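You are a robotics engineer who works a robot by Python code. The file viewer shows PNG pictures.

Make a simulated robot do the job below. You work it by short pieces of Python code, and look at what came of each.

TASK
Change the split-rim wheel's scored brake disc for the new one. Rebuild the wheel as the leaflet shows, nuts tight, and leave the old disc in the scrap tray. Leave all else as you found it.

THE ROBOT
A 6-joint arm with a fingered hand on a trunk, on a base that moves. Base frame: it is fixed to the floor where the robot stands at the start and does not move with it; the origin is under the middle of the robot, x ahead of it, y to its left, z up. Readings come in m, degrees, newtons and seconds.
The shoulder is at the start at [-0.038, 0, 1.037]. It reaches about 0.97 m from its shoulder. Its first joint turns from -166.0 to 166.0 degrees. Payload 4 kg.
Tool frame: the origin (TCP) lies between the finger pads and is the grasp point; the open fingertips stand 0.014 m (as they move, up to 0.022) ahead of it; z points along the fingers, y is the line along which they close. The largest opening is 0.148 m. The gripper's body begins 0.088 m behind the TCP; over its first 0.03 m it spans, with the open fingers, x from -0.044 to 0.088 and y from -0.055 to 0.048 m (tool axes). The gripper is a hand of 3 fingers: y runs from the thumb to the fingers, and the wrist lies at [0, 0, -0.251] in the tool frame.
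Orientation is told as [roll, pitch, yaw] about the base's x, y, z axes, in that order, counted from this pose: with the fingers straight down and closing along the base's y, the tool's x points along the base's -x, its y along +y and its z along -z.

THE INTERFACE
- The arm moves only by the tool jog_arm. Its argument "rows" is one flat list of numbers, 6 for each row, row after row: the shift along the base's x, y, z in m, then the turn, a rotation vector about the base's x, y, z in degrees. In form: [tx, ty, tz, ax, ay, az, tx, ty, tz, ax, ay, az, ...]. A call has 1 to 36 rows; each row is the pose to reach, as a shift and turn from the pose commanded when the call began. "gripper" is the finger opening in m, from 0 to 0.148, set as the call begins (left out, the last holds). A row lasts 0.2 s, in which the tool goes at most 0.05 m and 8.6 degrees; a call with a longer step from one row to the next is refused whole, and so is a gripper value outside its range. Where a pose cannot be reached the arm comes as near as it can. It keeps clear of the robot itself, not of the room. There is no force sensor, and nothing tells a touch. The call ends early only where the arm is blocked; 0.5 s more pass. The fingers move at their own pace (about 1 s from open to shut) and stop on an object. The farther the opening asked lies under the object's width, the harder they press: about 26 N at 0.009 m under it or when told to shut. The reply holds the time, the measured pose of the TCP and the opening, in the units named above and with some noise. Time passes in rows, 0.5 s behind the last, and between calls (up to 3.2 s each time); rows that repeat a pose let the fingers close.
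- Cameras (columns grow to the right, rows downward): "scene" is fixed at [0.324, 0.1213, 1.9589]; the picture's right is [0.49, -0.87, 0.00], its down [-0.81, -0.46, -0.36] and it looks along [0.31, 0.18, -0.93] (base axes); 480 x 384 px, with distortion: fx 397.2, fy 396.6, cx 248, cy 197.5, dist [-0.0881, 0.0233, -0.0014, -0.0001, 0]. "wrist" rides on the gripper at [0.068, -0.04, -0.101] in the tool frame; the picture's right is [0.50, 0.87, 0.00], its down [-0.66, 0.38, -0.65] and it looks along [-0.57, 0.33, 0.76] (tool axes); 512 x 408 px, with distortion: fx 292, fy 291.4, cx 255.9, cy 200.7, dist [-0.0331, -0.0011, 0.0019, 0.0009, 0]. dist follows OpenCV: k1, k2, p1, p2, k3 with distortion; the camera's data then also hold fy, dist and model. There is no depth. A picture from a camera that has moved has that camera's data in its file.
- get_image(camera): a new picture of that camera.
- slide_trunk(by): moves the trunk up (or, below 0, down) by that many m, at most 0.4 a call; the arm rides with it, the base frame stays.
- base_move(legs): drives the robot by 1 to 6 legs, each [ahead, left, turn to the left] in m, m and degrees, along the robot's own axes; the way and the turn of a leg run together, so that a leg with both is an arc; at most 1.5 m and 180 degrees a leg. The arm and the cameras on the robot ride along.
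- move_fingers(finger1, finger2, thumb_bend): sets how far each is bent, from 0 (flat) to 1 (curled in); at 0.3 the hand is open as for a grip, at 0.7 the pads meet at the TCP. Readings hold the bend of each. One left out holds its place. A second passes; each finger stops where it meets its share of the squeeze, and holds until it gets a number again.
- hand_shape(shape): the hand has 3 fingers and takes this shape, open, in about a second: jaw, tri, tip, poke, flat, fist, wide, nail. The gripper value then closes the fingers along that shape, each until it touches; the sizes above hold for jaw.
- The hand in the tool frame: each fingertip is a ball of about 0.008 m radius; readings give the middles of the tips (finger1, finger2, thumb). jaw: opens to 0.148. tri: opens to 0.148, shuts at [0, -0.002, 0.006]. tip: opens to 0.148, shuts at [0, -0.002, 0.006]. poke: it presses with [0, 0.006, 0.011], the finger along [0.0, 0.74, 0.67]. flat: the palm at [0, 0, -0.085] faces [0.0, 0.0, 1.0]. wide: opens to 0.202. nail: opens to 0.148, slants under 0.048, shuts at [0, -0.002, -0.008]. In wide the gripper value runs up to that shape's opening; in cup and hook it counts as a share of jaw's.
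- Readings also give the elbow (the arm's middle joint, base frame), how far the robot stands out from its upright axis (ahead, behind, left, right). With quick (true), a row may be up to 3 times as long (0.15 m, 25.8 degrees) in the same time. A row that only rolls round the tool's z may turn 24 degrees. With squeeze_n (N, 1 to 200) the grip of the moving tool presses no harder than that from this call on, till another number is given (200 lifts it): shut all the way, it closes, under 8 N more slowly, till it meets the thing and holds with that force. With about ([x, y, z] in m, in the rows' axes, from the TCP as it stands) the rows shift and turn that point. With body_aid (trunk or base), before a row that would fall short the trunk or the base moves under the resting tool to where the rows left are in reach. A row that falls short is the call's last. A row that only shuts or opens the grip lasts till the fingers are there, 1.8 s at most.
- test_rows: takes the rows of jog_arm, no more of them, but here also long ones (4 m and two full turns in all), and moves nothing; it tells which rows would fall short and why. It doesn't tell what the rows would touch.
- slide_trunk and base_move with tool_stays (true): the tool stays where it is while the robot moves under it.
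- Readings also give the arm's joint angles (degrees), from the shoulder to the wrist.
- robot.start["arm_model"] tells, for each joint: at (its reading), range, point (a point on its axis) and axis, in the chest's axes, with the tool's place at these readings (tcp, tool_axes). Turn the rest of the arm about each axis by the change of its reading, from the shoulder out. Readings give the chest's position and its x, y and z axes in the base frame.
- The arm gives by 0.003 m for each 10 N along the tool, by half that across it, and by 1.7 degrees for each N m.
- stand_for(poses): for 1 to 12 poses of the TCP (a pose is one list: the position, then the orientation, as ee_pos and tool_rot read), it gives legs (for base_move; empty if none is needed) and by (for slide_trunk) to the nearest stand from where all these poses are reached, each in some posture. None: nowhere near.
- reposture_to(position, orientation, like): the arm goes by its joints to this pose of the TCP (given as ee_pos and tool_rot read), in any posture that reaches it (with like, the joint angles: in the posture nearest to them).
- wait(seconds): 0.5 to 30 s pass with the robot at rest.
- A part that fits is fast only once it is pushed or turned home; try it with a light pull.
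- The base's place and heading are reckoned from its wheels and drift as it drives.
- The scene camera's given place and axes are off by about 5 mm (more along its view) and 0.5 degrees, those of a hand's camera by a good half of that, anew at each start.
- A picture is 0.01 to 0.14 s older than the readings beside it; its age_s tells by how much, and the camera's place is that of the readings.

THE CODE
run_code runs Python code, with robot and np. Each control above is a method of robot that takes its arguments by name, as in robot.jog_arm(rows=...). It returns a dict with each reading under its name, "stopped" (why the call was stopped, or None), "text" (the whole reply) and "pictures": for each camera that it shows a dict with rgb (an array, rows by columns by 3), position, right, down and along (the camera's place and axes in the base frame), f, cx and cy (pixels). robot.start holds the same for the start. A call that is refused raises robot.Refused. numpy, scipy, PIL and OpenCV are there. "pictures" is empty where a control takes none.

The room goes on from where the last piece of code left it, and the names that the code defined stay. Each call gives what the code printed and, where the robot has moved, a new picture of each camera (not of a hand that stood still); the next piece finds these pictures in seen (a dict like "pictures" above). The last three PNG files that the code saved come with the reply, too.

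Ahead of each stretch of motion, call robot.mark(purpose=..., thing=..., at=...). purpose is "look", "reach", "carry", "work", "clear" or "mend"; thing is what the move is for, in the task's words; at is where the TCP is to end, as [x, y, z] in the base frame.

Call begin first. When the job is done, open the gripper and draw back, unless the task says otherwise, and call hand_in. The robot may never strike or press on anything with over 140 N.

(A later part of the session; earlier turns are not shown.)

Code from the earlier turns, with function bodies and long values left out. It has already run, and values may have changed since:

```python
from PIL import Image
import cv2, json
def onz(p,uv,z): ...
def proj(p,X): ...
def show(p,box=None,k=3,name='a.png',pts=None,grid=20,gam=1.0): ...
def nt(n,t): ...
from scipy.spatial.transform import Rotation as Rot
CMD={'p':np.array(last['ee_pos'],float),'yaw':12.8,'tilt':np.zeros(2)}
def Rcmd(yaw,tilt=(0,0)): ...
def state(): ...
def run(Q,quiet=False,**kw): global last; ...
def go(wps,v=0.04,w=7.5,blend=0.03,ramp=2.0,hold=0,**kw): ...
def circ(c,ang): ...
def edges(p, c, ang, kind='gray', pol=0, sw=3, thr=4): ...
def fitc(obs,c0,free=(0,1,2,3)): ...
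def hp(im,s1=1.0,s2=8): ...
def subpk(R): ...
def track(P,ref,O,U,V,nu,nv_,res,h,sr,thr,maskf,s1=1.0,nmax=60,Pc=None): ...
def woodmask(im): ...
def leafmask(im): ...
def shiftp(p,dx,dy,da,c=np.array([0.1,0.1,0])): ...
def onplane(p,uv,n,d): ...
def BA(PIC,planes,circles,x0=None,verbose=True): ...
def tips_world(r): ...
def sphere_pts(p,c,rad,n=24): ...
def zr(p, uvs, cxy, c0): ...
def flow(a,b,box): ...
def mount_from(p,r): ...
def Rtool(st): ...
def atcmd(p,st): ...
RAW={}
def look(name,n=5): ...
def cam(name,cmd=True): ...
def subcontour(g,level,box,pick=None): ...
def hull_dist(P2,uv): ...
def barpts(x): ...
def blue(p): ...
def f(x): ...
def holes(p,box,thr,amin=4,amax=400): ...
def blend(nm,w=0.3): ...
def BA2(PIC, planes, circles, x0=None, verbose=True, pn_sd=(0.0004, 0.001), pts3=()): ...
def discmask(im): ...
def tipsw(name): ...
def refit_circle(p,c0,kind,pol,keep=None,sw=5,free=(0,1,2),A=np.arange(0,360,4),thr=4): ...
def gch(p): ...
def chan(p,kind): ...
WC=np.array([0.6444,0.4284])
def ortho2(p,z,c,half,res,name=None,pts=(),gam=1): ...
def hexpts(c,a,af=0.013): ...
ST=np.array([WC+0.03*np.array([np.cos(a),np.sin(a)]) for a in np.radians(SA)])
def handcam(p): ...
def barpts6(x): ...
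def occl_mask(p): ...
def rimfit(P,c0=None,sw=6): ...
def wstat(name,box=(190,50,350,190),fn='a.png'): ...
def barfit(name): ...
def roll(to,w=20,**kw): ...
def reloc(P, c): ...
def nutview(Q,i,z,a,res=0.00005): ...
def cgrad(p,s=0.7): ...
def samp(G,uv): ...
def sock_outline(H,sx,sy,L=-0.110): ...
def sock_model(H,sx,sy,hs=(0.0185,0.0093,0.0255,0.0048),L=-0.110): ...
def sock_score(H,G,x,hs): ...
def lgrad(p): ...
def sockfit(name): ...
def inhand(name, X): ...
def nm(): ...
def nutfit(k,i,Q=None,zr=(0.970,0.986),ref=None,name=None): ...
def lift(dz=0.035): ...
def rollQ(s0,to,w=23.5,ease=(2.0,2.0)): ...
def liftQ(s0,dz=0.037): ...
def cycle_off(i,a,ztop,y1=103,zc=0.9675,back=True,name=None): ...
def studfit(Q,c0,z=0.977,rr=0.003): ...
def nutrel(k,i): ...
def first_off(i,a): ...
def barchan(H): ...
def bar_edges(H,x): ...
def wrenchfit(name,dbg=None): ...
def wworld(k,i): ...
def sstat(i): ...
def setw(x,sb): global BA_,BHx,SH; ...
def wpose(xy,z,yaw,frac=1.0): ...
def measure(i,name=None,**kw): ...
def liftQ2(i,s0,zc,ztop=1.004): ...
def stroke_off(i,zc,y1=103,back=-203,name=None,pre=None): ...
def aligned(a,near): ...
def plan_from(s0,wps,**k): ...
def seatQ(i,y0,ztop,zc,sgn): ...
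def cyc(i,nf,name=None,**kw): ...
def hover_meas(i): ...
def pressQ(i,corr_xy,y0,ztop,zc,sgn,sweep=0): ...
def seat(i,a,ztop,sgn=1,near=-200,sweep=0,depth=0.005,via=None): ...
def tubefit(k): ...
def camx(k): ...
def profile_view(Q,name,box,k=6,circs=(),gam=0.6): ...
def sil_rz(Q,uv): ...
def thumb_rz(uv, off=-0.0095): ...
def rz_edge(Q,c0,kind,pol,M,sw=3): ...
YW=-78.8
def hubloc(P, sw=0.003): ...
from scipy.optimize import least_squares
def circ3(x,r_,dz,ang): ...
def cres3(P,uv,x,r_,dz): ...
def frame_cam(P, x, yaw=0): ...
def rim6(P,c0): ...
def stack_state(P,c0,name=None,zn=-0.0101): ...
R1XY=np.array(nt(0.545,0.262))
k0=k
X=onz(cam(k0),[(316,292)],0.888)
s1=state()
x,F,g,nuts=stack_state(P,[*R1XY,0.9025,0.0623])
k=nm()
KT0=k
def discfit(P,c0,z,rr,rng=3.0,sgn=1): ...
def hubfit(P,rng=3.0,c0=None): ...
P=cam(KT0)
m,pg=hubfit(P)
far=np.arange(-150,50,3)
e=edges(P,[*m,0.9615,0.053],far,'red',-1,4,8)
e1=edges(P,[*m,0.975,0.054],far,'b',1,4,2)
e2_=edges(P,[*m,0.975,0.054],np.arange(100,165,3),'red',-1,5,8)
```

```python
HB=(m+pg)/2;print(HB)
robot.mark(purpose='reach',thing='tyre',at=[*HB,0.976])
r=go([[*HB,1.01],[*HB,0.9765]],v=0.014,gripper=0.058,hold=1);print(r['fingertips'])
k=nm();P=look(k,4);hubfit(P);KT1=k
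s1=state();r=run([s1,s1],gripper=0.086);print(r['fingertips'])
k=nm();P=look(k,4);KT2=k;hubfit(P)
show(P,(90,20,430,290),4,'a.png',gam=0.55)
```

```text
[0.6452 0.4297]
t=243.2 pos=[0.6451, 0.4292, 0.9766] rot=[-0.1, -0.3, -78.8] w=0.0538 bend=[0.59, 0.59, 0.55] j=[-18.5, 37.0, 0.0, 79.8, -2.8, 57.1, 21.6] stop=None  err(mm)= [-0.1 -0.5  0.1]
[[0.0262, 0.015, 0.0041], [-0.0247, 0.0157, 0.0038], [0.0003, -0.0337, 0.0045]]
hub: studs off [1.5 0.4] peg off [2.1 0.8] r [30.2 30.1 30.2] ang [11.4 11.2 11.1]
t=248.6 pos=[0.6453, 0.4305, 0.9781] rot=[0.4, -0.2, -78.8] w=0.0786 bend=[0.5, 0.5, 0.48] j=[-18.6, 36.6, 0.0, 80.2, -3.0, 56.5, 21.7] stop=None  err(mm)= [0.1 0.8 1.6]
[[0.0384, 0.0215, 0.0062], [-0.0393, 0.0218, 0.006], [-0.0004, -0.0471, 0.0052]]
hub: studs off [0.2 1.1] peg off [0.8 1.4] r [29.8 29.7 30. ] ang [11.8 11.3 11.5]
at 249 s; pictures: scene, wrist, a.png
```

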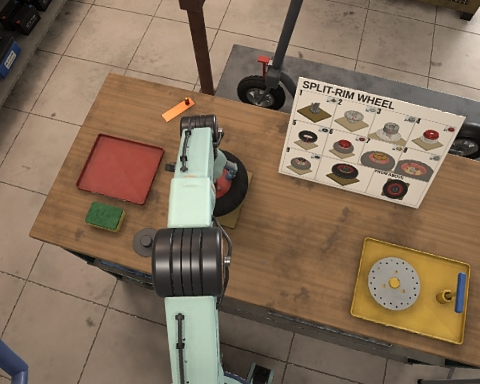

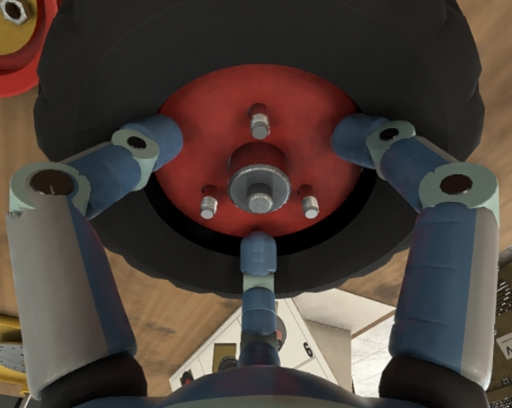

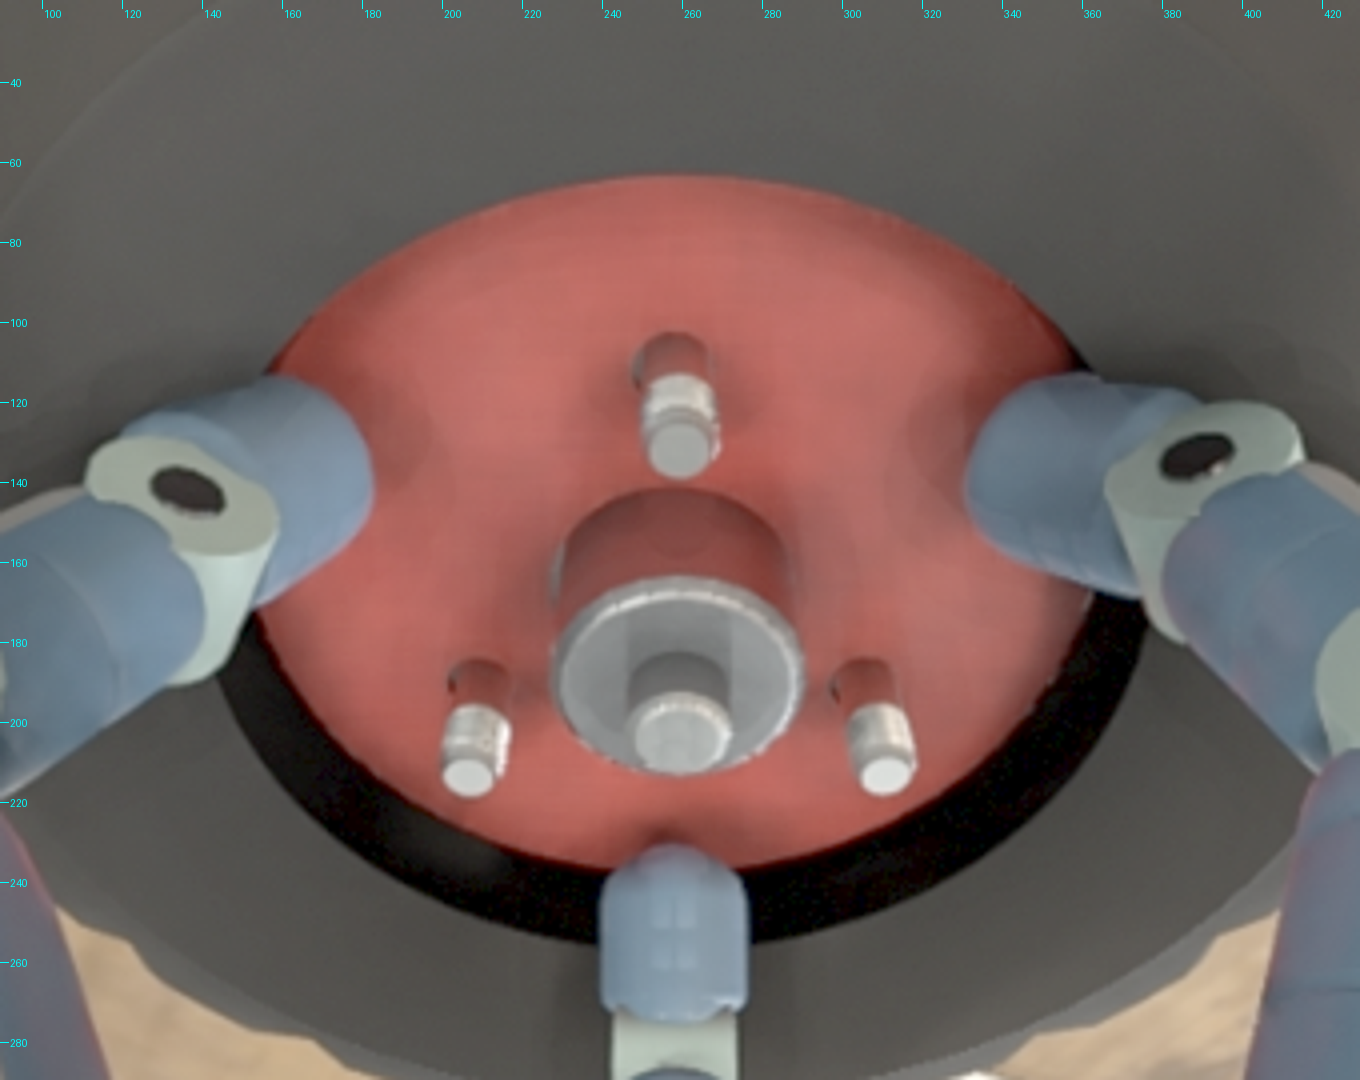

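```python
robot.mark(purpose='carry',thing='tyre',at=[*nt(0.715,0.0),0.925])
r=go([[*HB,0.989]],v=0.005,hold=0);print(r['fingertips'])
k=nm();P=look(k,4);KT3=k
print('tyre in hand',flow(RAW[KT2],RAW[k],(60,230,160,300)),flow(RAW[KT2],RAW[k],(290,235,390,300)))
show(P,(20,0,492,320),3,'a.png',gam=0.55)
```

```text
t=250.5 pos=[0.645, 0.4291, 0.9889] rot=[-0.1, -0.2, -78.8] w=0.0810 bend=[0.49, 0.49, 0.47] j=[-18.6, 36.1, 0.0, 79.2, -2.8, 58.5, 21.5] stop=None  err(mm)= [-0.2 -0.6 -0.1]
[[0.0409, 0.0241, 0.0062], [-0.0402, 0.0237, 0.0066], [-0.0004, -0.0494, 0.0062]]
tyre in hand None (np.float32(-10.89), np.float32(-10.44), 0.81)
at 251 s; pictures: scene, wrist, a.png
```

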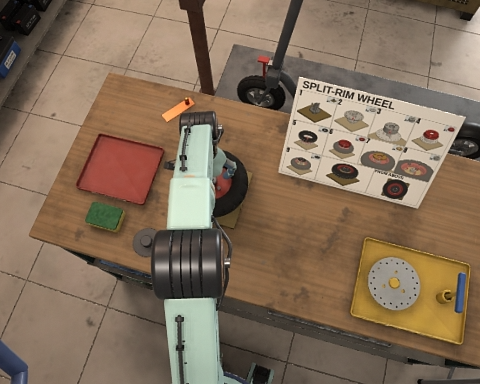

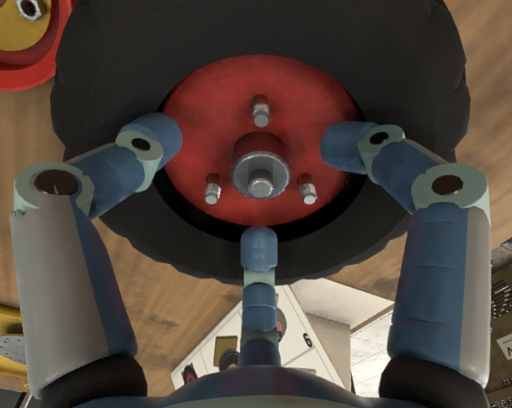

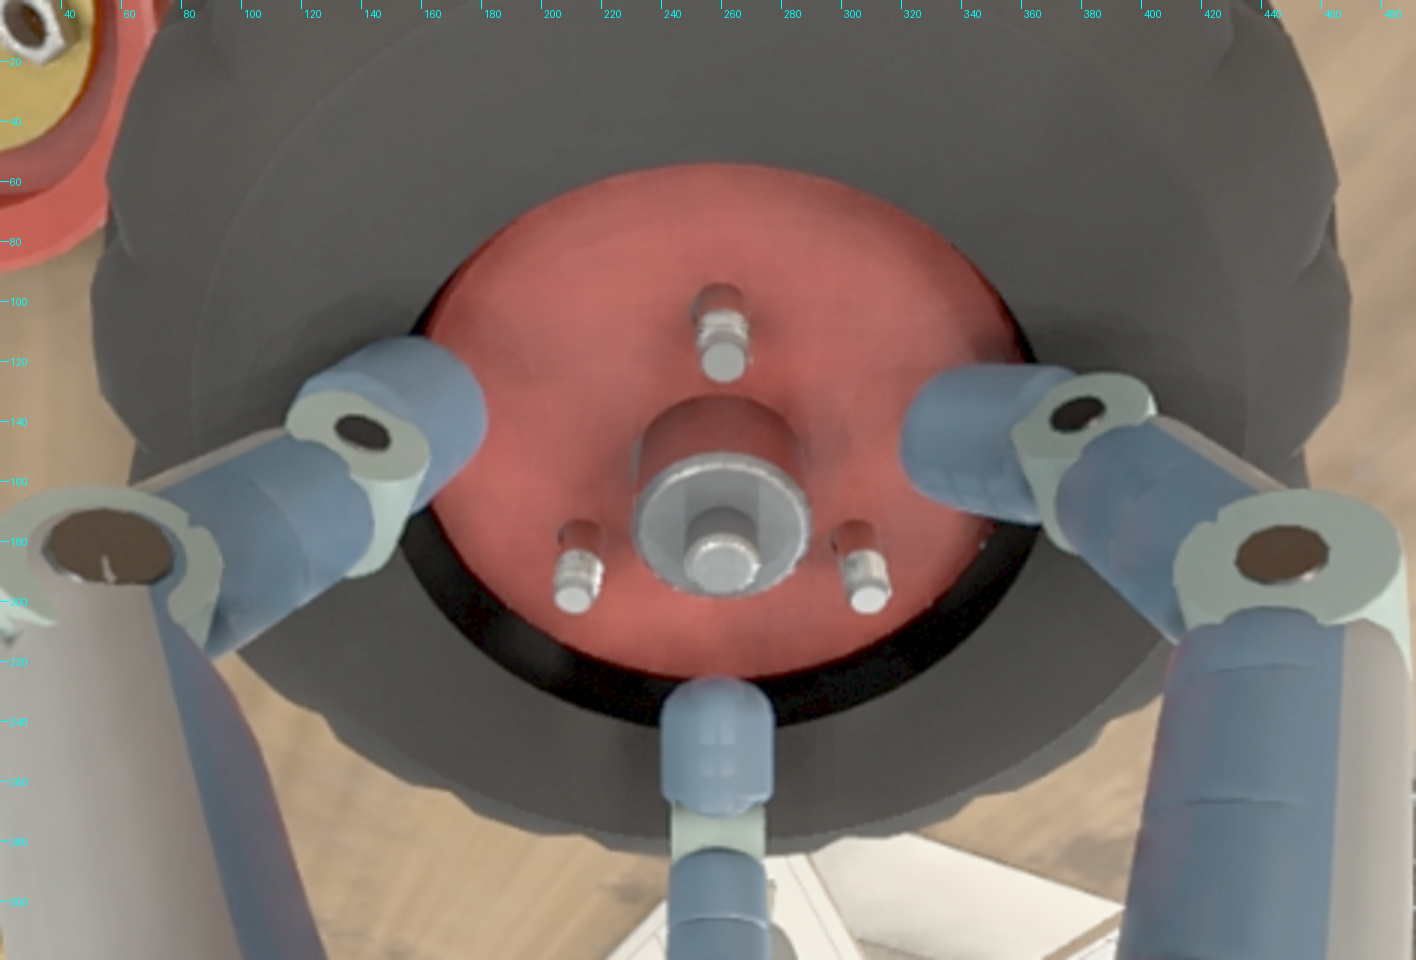

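```python
TD_=np.radians(71.2);TU=np.array([np.cos(TD_),np.sin(TD_)]);RH=0.0835;YT=-18.8
HT=HB+RH*TU;print(HT)
robot.mark(purpose='reach',thing='tyre',at=[*HT,0.976])
r=go([[*HB,1.013,YW],[*HT,1.013,YT],[*HT,0.9765,YT]],v=0.018,w=8.4,blend=0.012,gripper=0.069,hold=1);print(r['fingertips'])
k=nm();P=look(k,4);KT4=k;m_,pg_=hubfit(P)
T=tipsw(k);print(np.linalg.norm(T[:,:2]-(m_+pg_)/2,axis=1),T[:,2])
show(P,None,2,'a.png',gam=0.55)
```

```text
[0.6721 0.5087]
t=253.3 pos=[0.6716, 0.508, 0.9771] rot=[-0.1, 0.2, -18.8] w=0.0688 bend=[0.51, 0.51, 0.51] j=[-23.1, 48.4, 0.0, 57.8, -2.8, 67.8, -34.3] stop=None  err(mm)= [-0.5 -0.7  0.6]
[[0.0371, 0.0205, 0.0058], [-0.0377, 0.0209, 0.0061], [0.0006, -0.0433, 0.006]]
hub: studs off [ 0.1 -1.8] peg off [1.4 1. ] r [32.4 31.8 32.5] ang [7.8 6.9 6.4]
[0.1121 0.1123 0.0418] [0.9707 0.9704 0.9705]
at 253 s; pictures: scene, wrist, a.png
```

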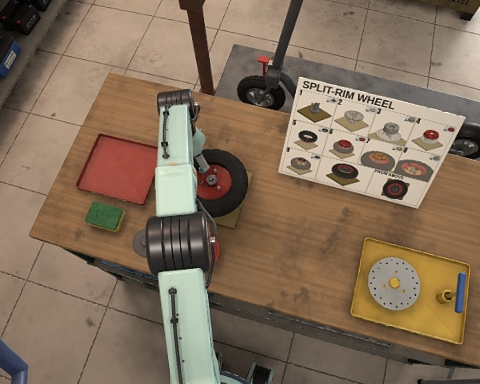

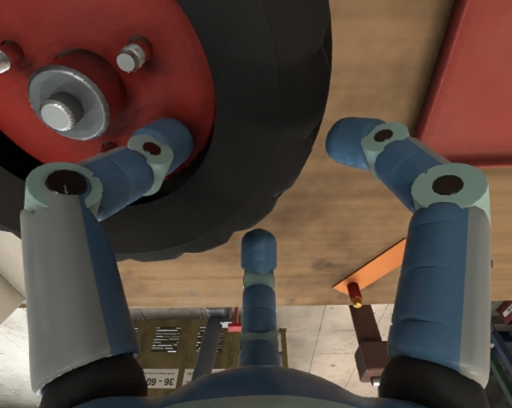

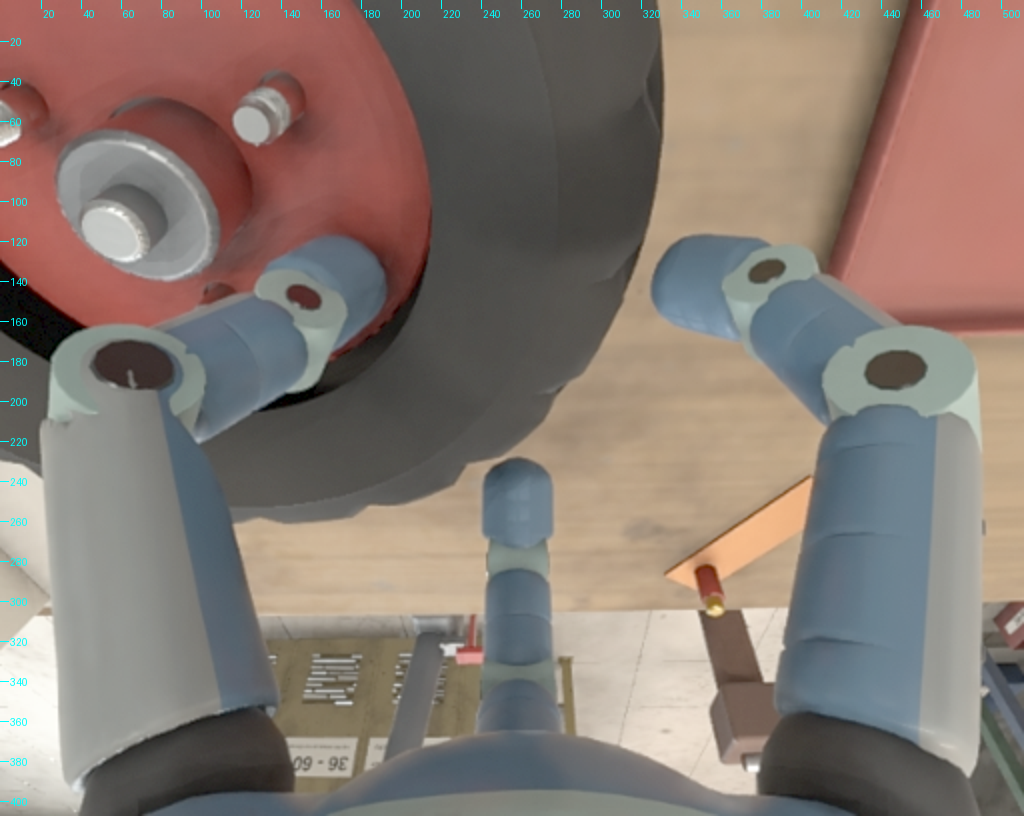

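```python
s1=state();s1[2]=0.9755
r=run([s1,s1,s1],gripper=0.035);print(r['fingertips'],r['bend'])
k=nm();P=look(k,4);KT5=k;TY_W=state().copy()
robot.mark(purpose='carry',thing='tyre',at=[*(np.array(nt(0.715,0.0))+RH*TU),0.92])
r=go([[*HT,0.991]],v=0.005,hold=1);print(r['fingertips'])
k=nm();P=look(k,4);KT6=k
a=(255*(RAW[KT5]['rgb']/255.)**0.55).astype(np.uint8);b=(255*(RAW[KT6]['rgb']/255.)**0.55).astype(np.uint8)
Image.fromarray(np.hstack([a[:290,:380],b[:290,:380]])).resize((1520,580),Image.BICUBIC).save('a.png')
```

```text
t=254.3 pos=[0.6713, 0.5084, 0.9746] rot=[0.1, 0.3, -18.8] w=0.0499 bend=[0.59, 0.61, 0.56] j=[-23.0, 48.3, 0.0, 58.1, -2.6, 67.3, -34.5] stop=None  err(mm)= [-0.8 -0.3 -0.9]
[[0.0238, 0.0182, 0.0056], [-0.0204, 0.0186, 0.0033], [0.0, -0.0335, 0.0059]] [0.59, 0.61, 0.56]
t=256.4 pos=[0.6719, 0.5102, 0.9903] rot=[0.8, -0.2, -18.6] w=0.0501 bend=[0.6, 0.61, 0.55] j=[-23.2, 46.7, 0.0, 58.5, -2.6, 67.7, -34.6] stop=None  err(mm)= [-0.2  1.5 -0.7]
[[0.0225, 0.0146, 0.0047], [-0.0207, 0.0147, 0.0042], [0.0002, -0.0364, 0.0061]]
at 256 s; pictures: scene, wrist, a.png
```

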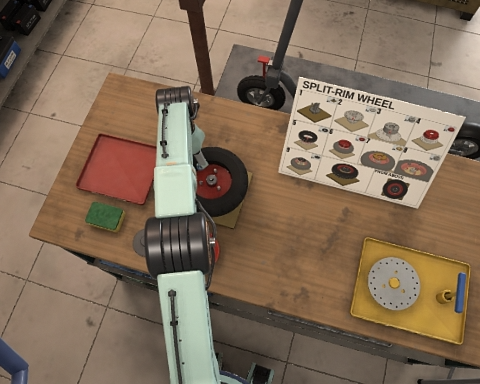

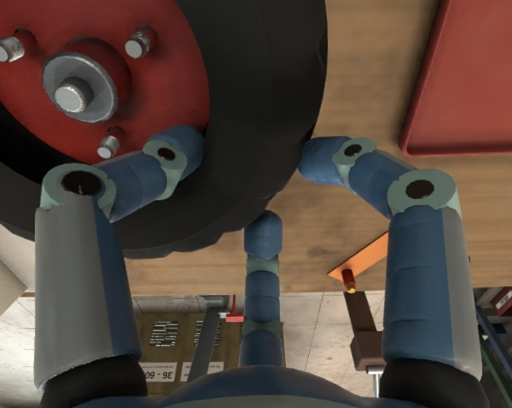

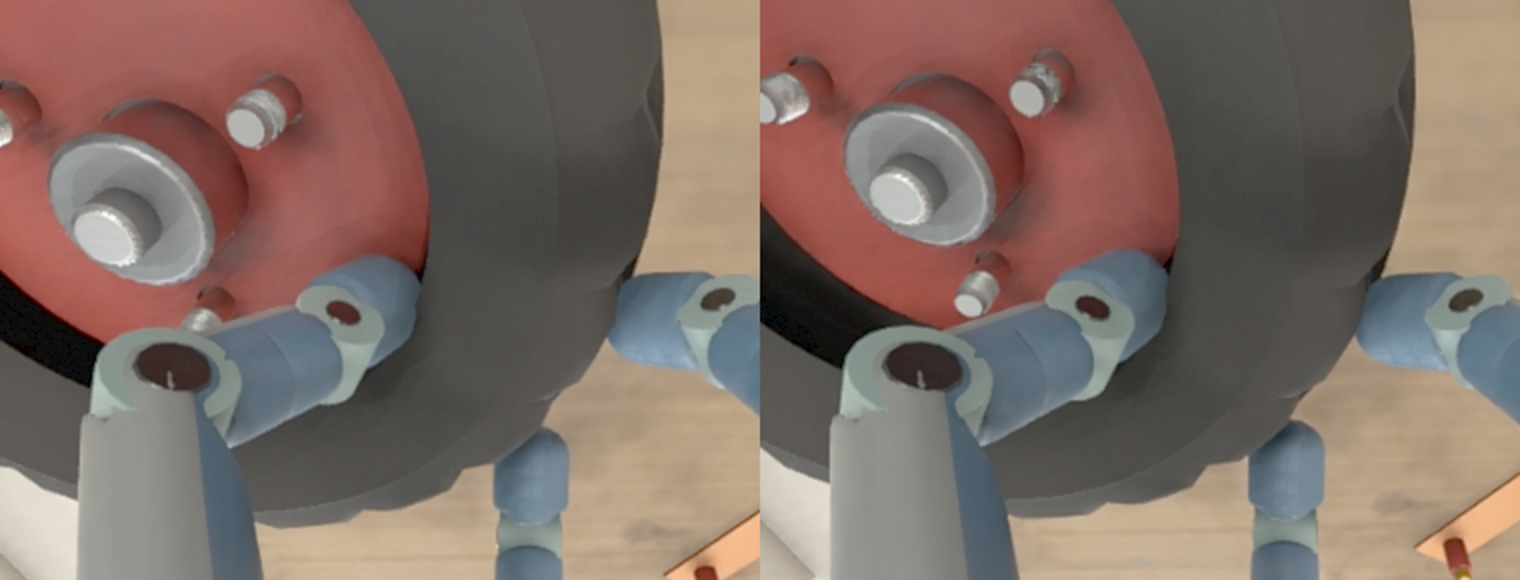

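```python
r=go([[*HT,1.01],[*HT,1.052]],v=0.011,hold=1);print(r['fingertips'])
k=nm();P=look(k,6);KT7=k
def tyre_edges(F,M,sw=3):
    keep=lambda e:e[~M[e[:,1].round().astype(int),e[:,0].round().astype(int)]]
    return keep
show(P,(0,0,400,300),3,'a.png',gam=0.5)
# calibrate bead and ridge on the level pictures
for kk in(KT0,KT1,KT4):
    P_=cam(kk);M=occl_mask(P_);c=np.array([*HB,0.974,0.0555])
    for w in(6,2):
        e=np.r_[edges(P_,c,np.arange(0,360,2),'red',-1,w,10),edges(P_,c,np.arange(0,360,2),'g',1,w,1.5)];e=e[~M[e[:,1].round().astype(int),e[:,0].round().astype(int)]]
        pr=np.degrees(np.arctan2(*(onz(P_,e,0.974)[:,:2]-HB)[:,::-1].T));cd=np.degrees(np.arctan2(*(P_['position'][:2]-HB)[::-1]));rel=abs((pr-cd+180)%360-180)
        red=chan(P_,'red')[e[:,1].round().astype(int),e[:,0].round().astype(int)]
        e=e[((rel<35)&(red>15))|((rel>60)&(red<6))]
        c,m_=fitc([(P_,e)],c,(0,1,2) if kk!=KT4 else (2,))
    print(kk,c,m_,len(e))
```

```text
t=258.5 pos=[0.6709, 0.5085, 1.0521] rot=[0.0, 0.0, -18.8] w=0.0513 bend=[0.61, 0.61, 0.54] j=[-23.5, 44.4, 0.0, 52.9, -2.8, 76.4, -34.3] stop=None  err(mm)= [-1.2 -0.2  0.1]
[[0.0219, 0.0136, 0.0036], [-0.022, 0.0124, 0.0038], [-0.0005, -0.0381, 0.0061]]
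W160 [0.6445 0.4295 0.9736 0.0555] 0.09918799155401194 161
W161 [0.6456 0.4284 0.9732 0.0555] 0.12290441609510094 128
W164 [0.6452 0.4297 0.9712 0.0555] 0.8473521030981988 36
at 258 s; pictures: scene, wrist, a.png
```

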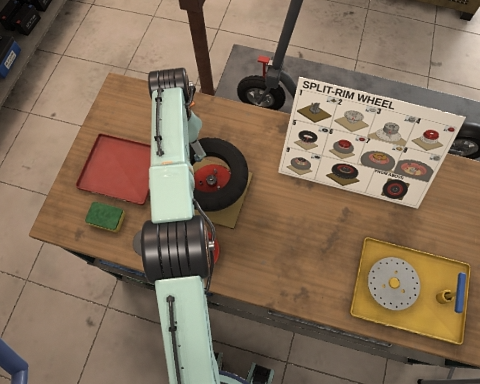

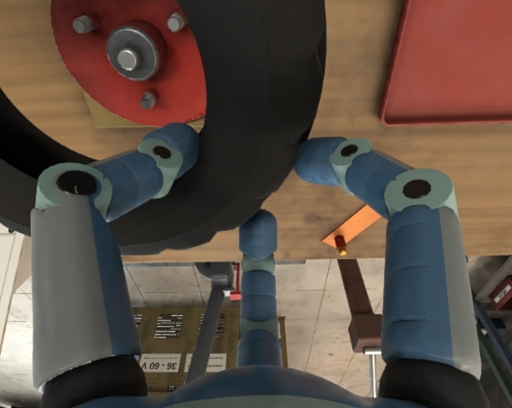

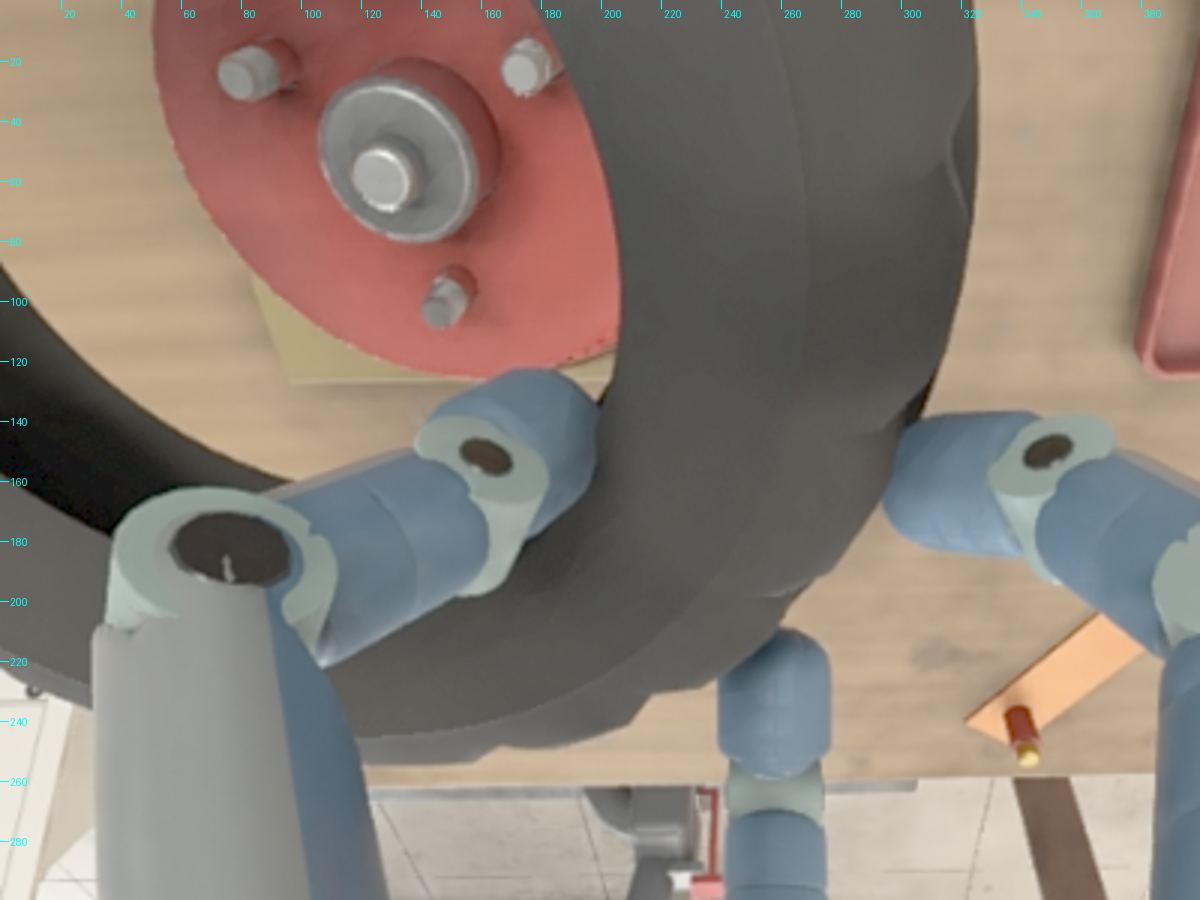

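```python
def multi_fit(P,x0,specs,sws=(8,4,2),prior=None,dbg=None,box=None,kk=3):
    x=np.array(x0,float);M=occl_mask(P)
    for sw_ in sws:
        F=frame_cam(P,x);E=[]
        for r_,dz,ang,kind,pol,thr in specs:
            e=edges(F,[0,0,dz,r_],ang,kind,pol,sw_,thr)
            if len(e): e=e[~M[e[:,1].round().astype(int),e[:,0].round().astype(int)]]
            E.append(e)
        def f(x):
            r_=np.concatenate([cres3(P,e,x,s[0],s[1]) for e,s in zip(E,specs) if len(e)])
            return r_ if prior is None else np.r_[r_,prior(x)]
        s_=least_squares(f,x,x_scale=[.001]*3+[.02]*2,loss='soft_l1',f_scale=.3);x=s_.x
    if dbg: show(P,box,kk,dbg,gam=0.55,pts=np.vstack(E))
    return x,np.median(abs(s_.fun)),[len(e) for e in E]
def tyre_specs(yaw):
    o=yaw+18.8
    return [(0.0555,0,np.arange(78,140,1.5)+o,'r',-1,8),(0.0555,0,np.arange(-25,12,1.5)+o,'g',1,1.5),(0.0555,-0.026,np.arange(-40,25,1.5)+o,'r',-1,10)]
def tyrefit(k,x0=None,dbg=None,sws=(12,5,2)):
    st=RAW[k]['st'];R=Rcmd(st[3]+18.8,st[4:])
    if x0 is None: x0=np.r_[st[:3]+R.apply([*(-0.0875*TU),-0.006]),np.radians(st[4:])+0.05*np.array([TU[1],-TU[0]])]
    x,m_,n_=multi_fit(cam(k),x0,tyre_specs(st[3]),sws,dbg=dbg,box=(0,0,300,260),kk=4)
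    print(k,'tyre',x[:3],np.round(np.degrees(x[3:]),1),round(m_,2),n_,'from TCP',np.round((x[:3]-st[:3])*1000,1));return x
x=tyrefit(KT7,dbg='a.png')
```

```text
W167 tyre [0.634  0.4265 1.057 ] [6.6 3. ] 0.22 [25, 11, 25] from TCP [-38.1 -82.2   5. ]
at 258 s; pictures: a.png
```

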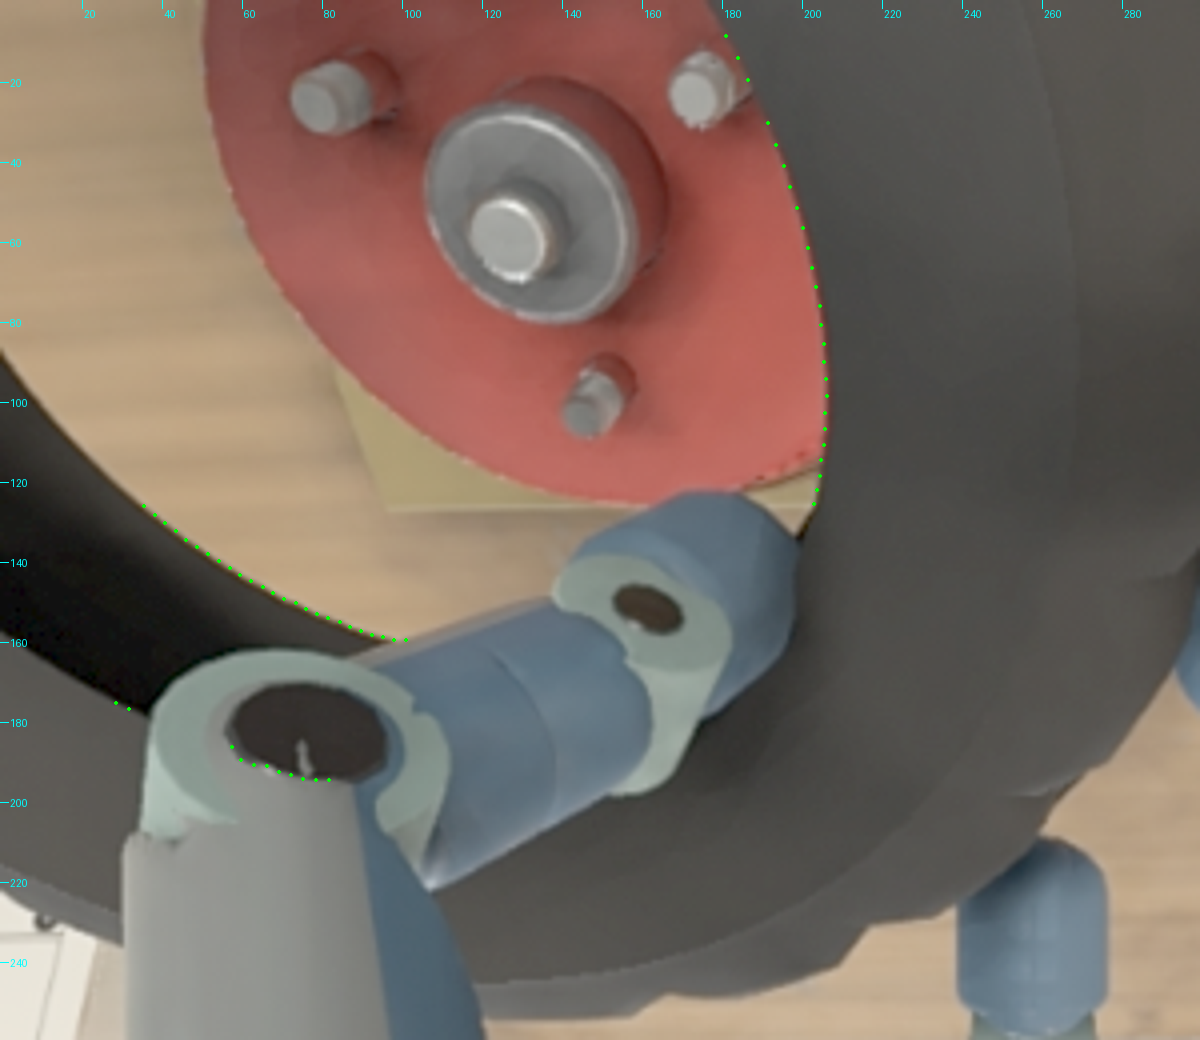

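```python
_occl=occl_mask
def occl_mask(p):
    m=_occl(p).astype(np.uint8)
    ff=m.copy();cv2.floodFill(ff,None,(256,5),2) if ff[5,256]==0 else None
    # fill the enclosed joint caps, and the grey back of the near fingers
    n,l,st,_=cv2.connectedComponentsWithStats((m==0).astype(np.uint8))
    for i in range(1,n):
        if st[i,4]<1500 and st[i,0]>0 and st[i,1]>0: m[l==i]=1
    m[175:,28:135]=1
    return m>0
P5_=cam(KT5);F5=frame_cam(P5_,np.r_[0.6452,0.4292,0.9735,0,0]);M=occl_mask(P5_)
def ridge_pts(F,r_,dz,ang,sw_):
    g=chan(F,'gray');return edges(F,[0,0,dz,r_],ang,'gray',0,sw_,0.5)
for rng_ in(np.arange(85,135,1.5),np.arange(5,45,1.5)):
    e=ridge_pts(F5,0.0804,0.0075,rng_,5);e=e[~M[e[:,1].round().astype(int),e[:,0].round().astype(int)]];print(len(e),fitc([(F5,e)],[0,0,0.0075,0.0804],(2,)))
show(P5_,(0,0,340,280),4,'a.png',gam=0.5,pts=np.vstack([proj(F5,circ([0,0,0.0075,0.0804],np.arange(-40,150,4))),proj(F5,circ([0,0,0,0.0555],np.arange(-60,150,4)))]))
def tyre_specs(yaw):
    o=yaw+18.8
    return [(0.0555,0,np.arange(85,150,1.5)+o,'r',-1,8),(0.0555,0,np.arange(-50,-20,1.5)+o,'g',1,1.5),(0.0555,-0.026,np.arange(-50,25,1.5)+o,'r',-1,10),(0.0804,0.0075,np.r_[np.arange(88,135,1.5),np.arange(8,40,1.5)]+o,'gray',0,0.5)]
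x=tyrefit(KT7,dbg='b.png',sws=(9,4,2))
```

```text
17 (array([ 0.    ,  0.    , -0.0021,  0.0804]), 2.3013146903677804)
20 (array([0.    , 0.    , 0.0091, 0.0804]), 0.47405736410307386)
W167 tyre [0.6429 0.4247 1.0387] [ 6.6 -5.2] 0.25 [31, 0, 12, 35] from TCP [-29.2 -84.  -13.3]
at 258 s; pictures: a.png, b.png
```

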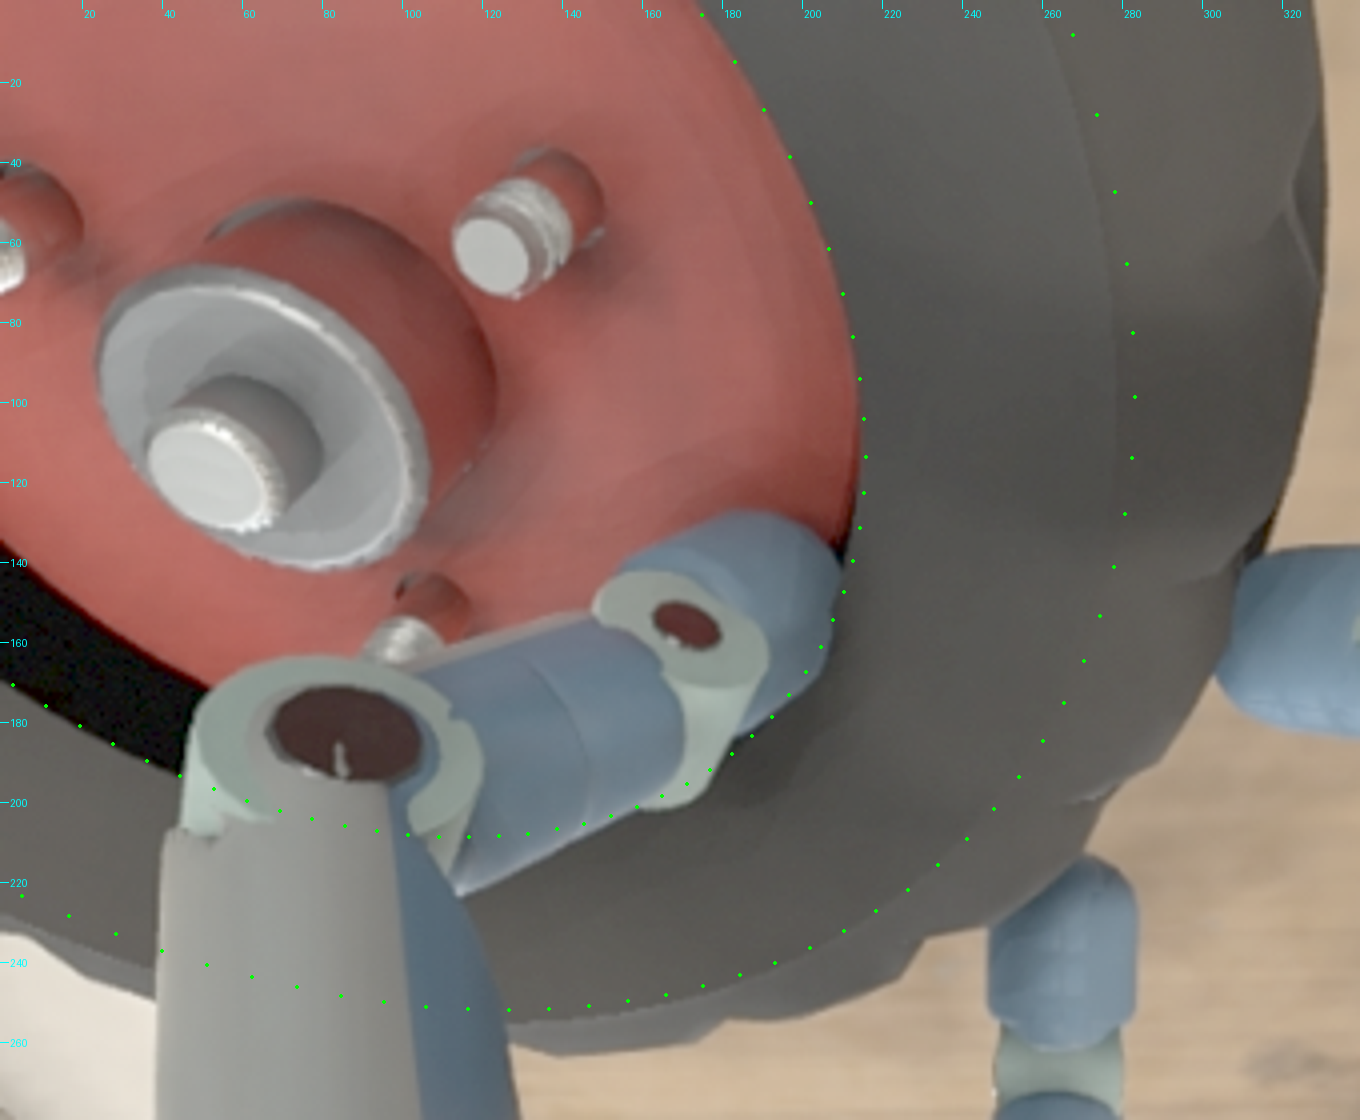

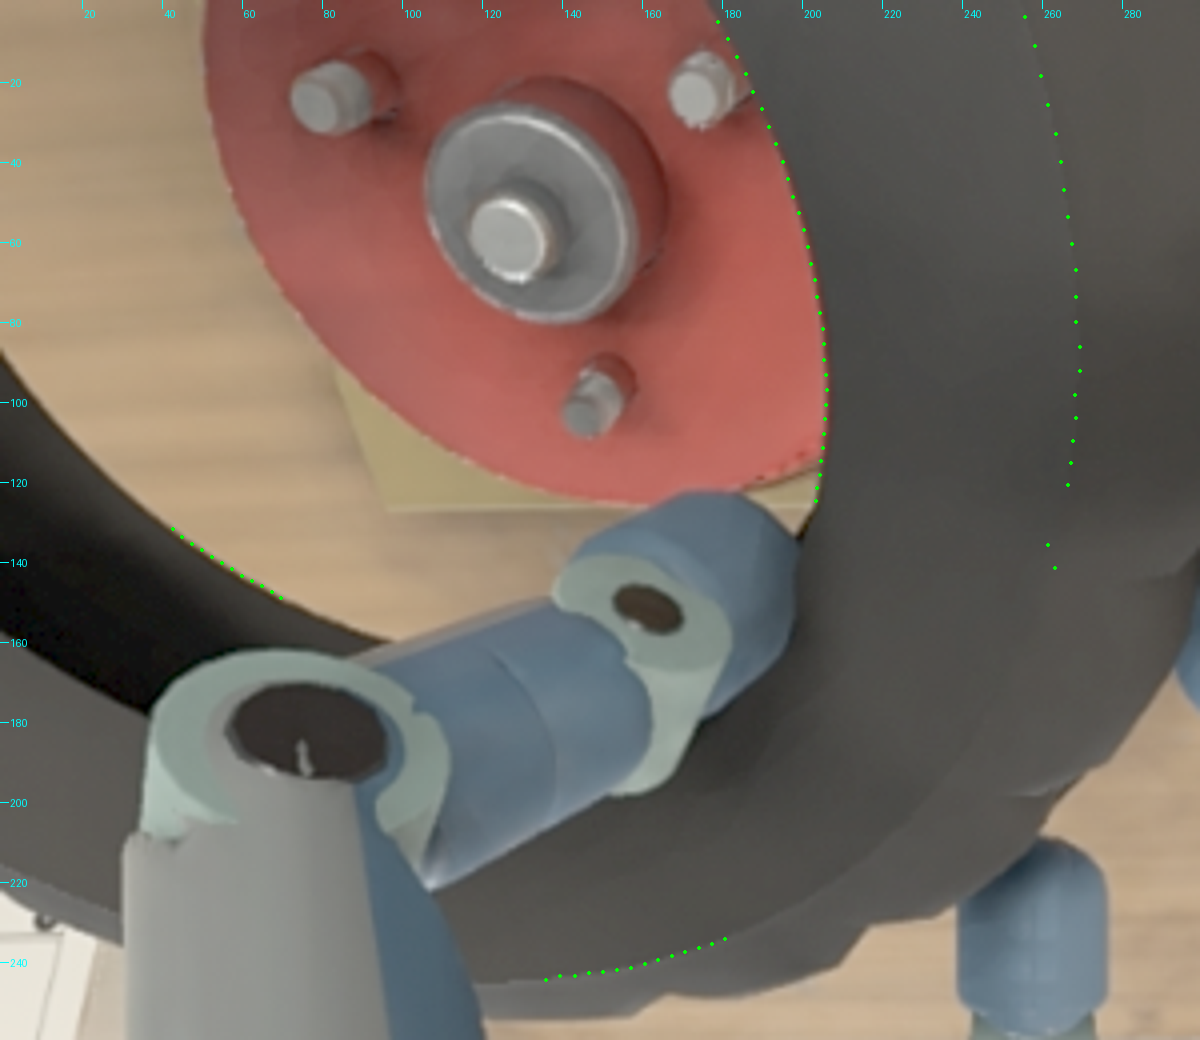

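```python
e=np.r_[ridge_pts(F5,0.0783,0.0105,np.arange(88,135,1.5),3),ridge_pts(F5,0.0783,0.0105,np.arange(-40,-22,1.5),3),ridge_pts(F5,0.0783,0.0105,np.arange(12,40,1.5),3)];e=e[~M[e[:,1].round().astype(int),e[:,0].round().astype(int)]]
cr,m_=fitc([(F5,e)],[0,0,0.0105,0.0783],(2,3));print(cr,m_,len(e))
def occl_mask(p):
    m=_occl(p).astype(np.uint8)
    n,l,st,_=cv2.connectedComponentsWithStats((m==0).astype(np.uint8))
    for i in range(1,n):
        if st[i,4]<1500 and st[i,0]>0 and st[i,1]>0: m[l==i]=1
    m[172:,33:125]=1
    return m>0
def tyre_specs(yaw):
    o=yaw+18.8
    return [(0.0555,0,np.arange(85,150,1.5)+o,'r',-1,8),(0.0555,0,np.arange(-60,-15,1.)+o,'g',1,1.2),(0.0555,-0.026,np.arange(-70,25,1.5)+o,'r',-1,8),(cr[3],cr[2],np.r_[np.arange(88,135,1.5),np.arange(8,45,1.5)]+o,'gray',0,0.5)]
x=tyrefit(KT7,dbg='b.png',sws=(10,6,3,2));x=tyrefit(KT7,x,dbg='b.png',sws=(4,2))
```

```text
[0.     0.     0.0109 0.0787] 0.48258877670706657 44
W167 tyre [0.6389 0.4261 1.0489] [ 8.2 -3.3] 0.48 [28, 15, 16, 32] from TCP [-33.2 -82.6  -3.1]
W167 tyre [0.639  0.426  1.0484] [ 8.1 -3.8] 0.42 [28, 15, 13, 33] from TCP [-33.1 -82.7  -3.6]
at 258 s; pictures: b.png
```

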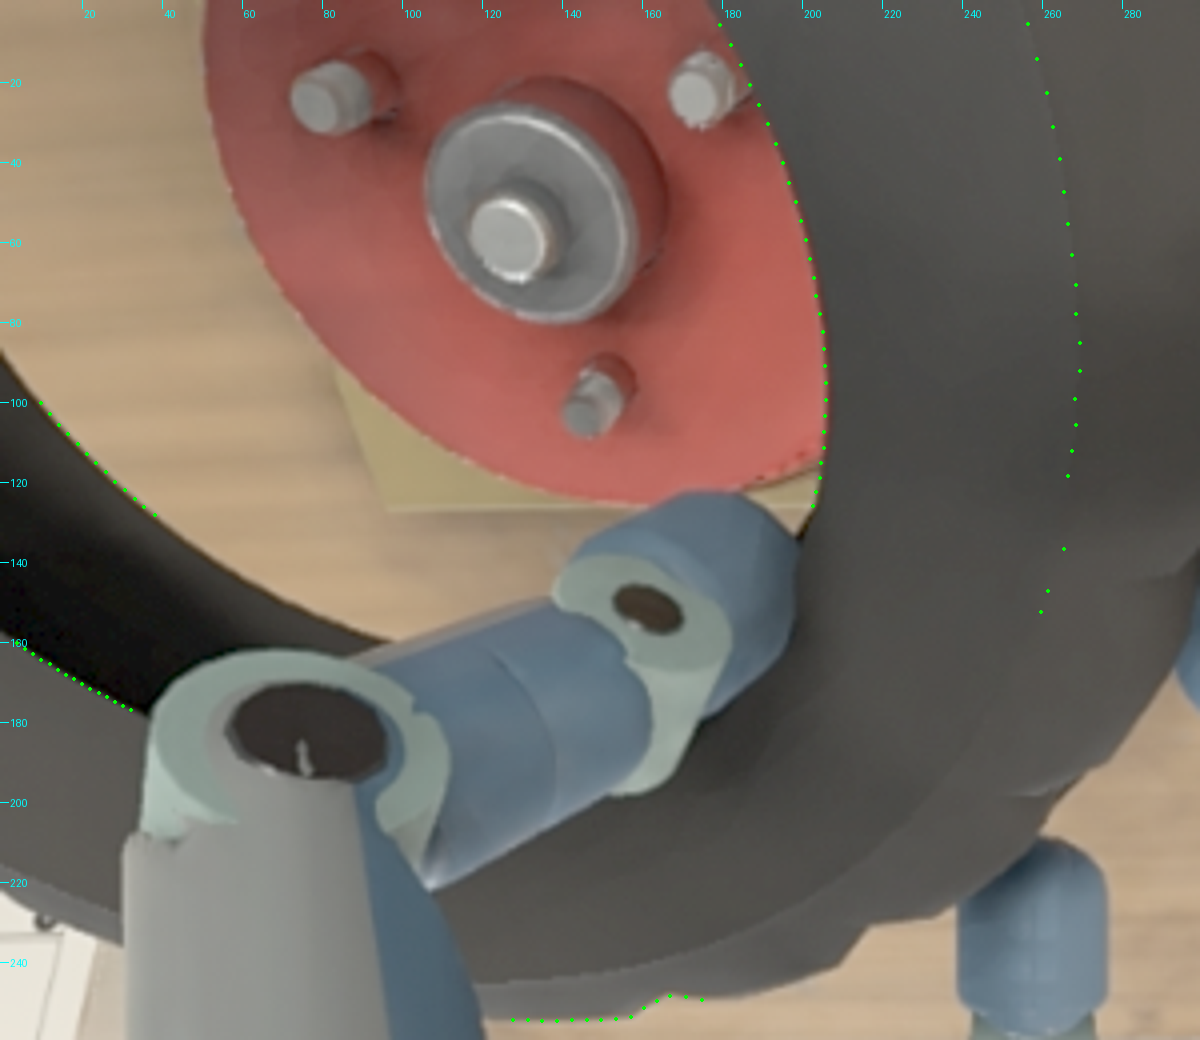

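```python
P=cam(KT7);M=occl_mask(P);F=frame_cam(P,x)
def E_(F,r_,dz,ang,kind,pol,sw_,thr,M):
    e=edges(F,[0,0,dz,r_],ang,kind,pol,sw_,thr);return e[~M[e[:,1].round().astype(int),e[:,0].round().astype(int)]] if len(e) else e
eb=np.r_[E_(F,0.0555,0,np.arange(85,150,1.5),'r',-1,3,8,M),E_(F,0.0555,0,np.arange(-60,-15,1.),'g',1,3,1.2,M)]
er=E_(F,cr[3],cr[2],np.arange(95,135,1.5),'gray',0,2,0.5,M)
er=np.r_[er,np.repeat([(135.8,244.2),(146,242.8),(157,241),(168,238.3),(180.7,234),(2,216.3),(15,222),(27,226.5)],2,0)]
s_=least_squares(lambda x:np.r_[cres3(P,eb,x,0.0555,0),cres3(P,er,x,cr[3],cr[2])],x,x_scale=[.001]*3+[.02]*2,loss='soft_l1',f_scale=.5);x=s_.x
print(x[:3],np.degrees(x[3:]),np.median(abs(s_.fun)),(x[:3]-CMD['p'])*1000)
F=frame_cam(P,x);el=E_(F,0.0555,-0.028,np.arange(-70,25,1.5),'r',-1,8,8,M);print(fitc([(F,el)],[0,0,-0.028,0.0555],(2,)),fitc([(F,el)],[0,0,-0.028,0.0555],(2,3)))
XT7=x
```

```text
[0.6392 0.4248 1.0476] [ 2.4823 -0.2253] 0.11674653548306738 [-32.9351 -83.8842  -4.3561]
(array([ 0.    ,  0.    , -0.0294,  0.0555]), 0.37007955096643436) (array([ 0.    ,  0.    , -0.0319,  0.058 ]), 0.2034472528959665)
at 258 s; pictures: none, as the robot has not moved
```

```python
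TYXY=np.array(nt(0.712,0.0));Rc=Rot.from_rotvec([-2.4,0.3,0],degrees=True);o=Rc.apply(XT7[:3]-CMD['p']);print(o)
tp=np.r_[TYXY,0.920]-o
go([[tp[0],tp[1],1.052,YT,-2.4,0.3],[tp[0],tp[1],tp[2]+0.018,YT,-2.4,0.3]],v=0.038,blend=0.04,ramp=3,quiet=True)
k0=nm();look(k0,3)
r=go([[tp[0],tp[1],tp[2]-0.003]],v=0.005,hold=1);print(r['fingertips'])
k=nm();P=look(k,4);show(P,None,2,'a.png',gam=0.55)
print('tyre in hand',flow(RAW[KT7],RAW[k0],(170,20,220,110)),flow(RAW[k0],RAW[k],(170,20,220,110)),flow(RAW[k0],RAW[k],(14,100,90,165)))
```

```text
[-0.0329 -0.084  -0.0007]
t=263.0 pos=[0.7262, 0.247, 0.9216] rot=[-2.5, -0.6, -18.7] w=0.0510 bend=[0.61, 0.61, 0.54] j=[0.2, 42.8, 0.0, 77.9, -3.0, 53.3, -56.9] stop=None  err(mm)= [ 0.5 -0.7  3.9]
[[0.0219, 0.0136, 0.0036], [-0.0233, 0.0123, 0.0042], [-0.0005, -0.0381, 0.0061]]
tyre in hand (np.float32(-0.93), np.float32(-2.68), 0.71) (np.float32(-0.18), np.float32(4.0), 0.97) (np.float32(-3.67), np.float32(0.68), 0.66)
at 263 s; pictures: scene, wrist, a.png
```

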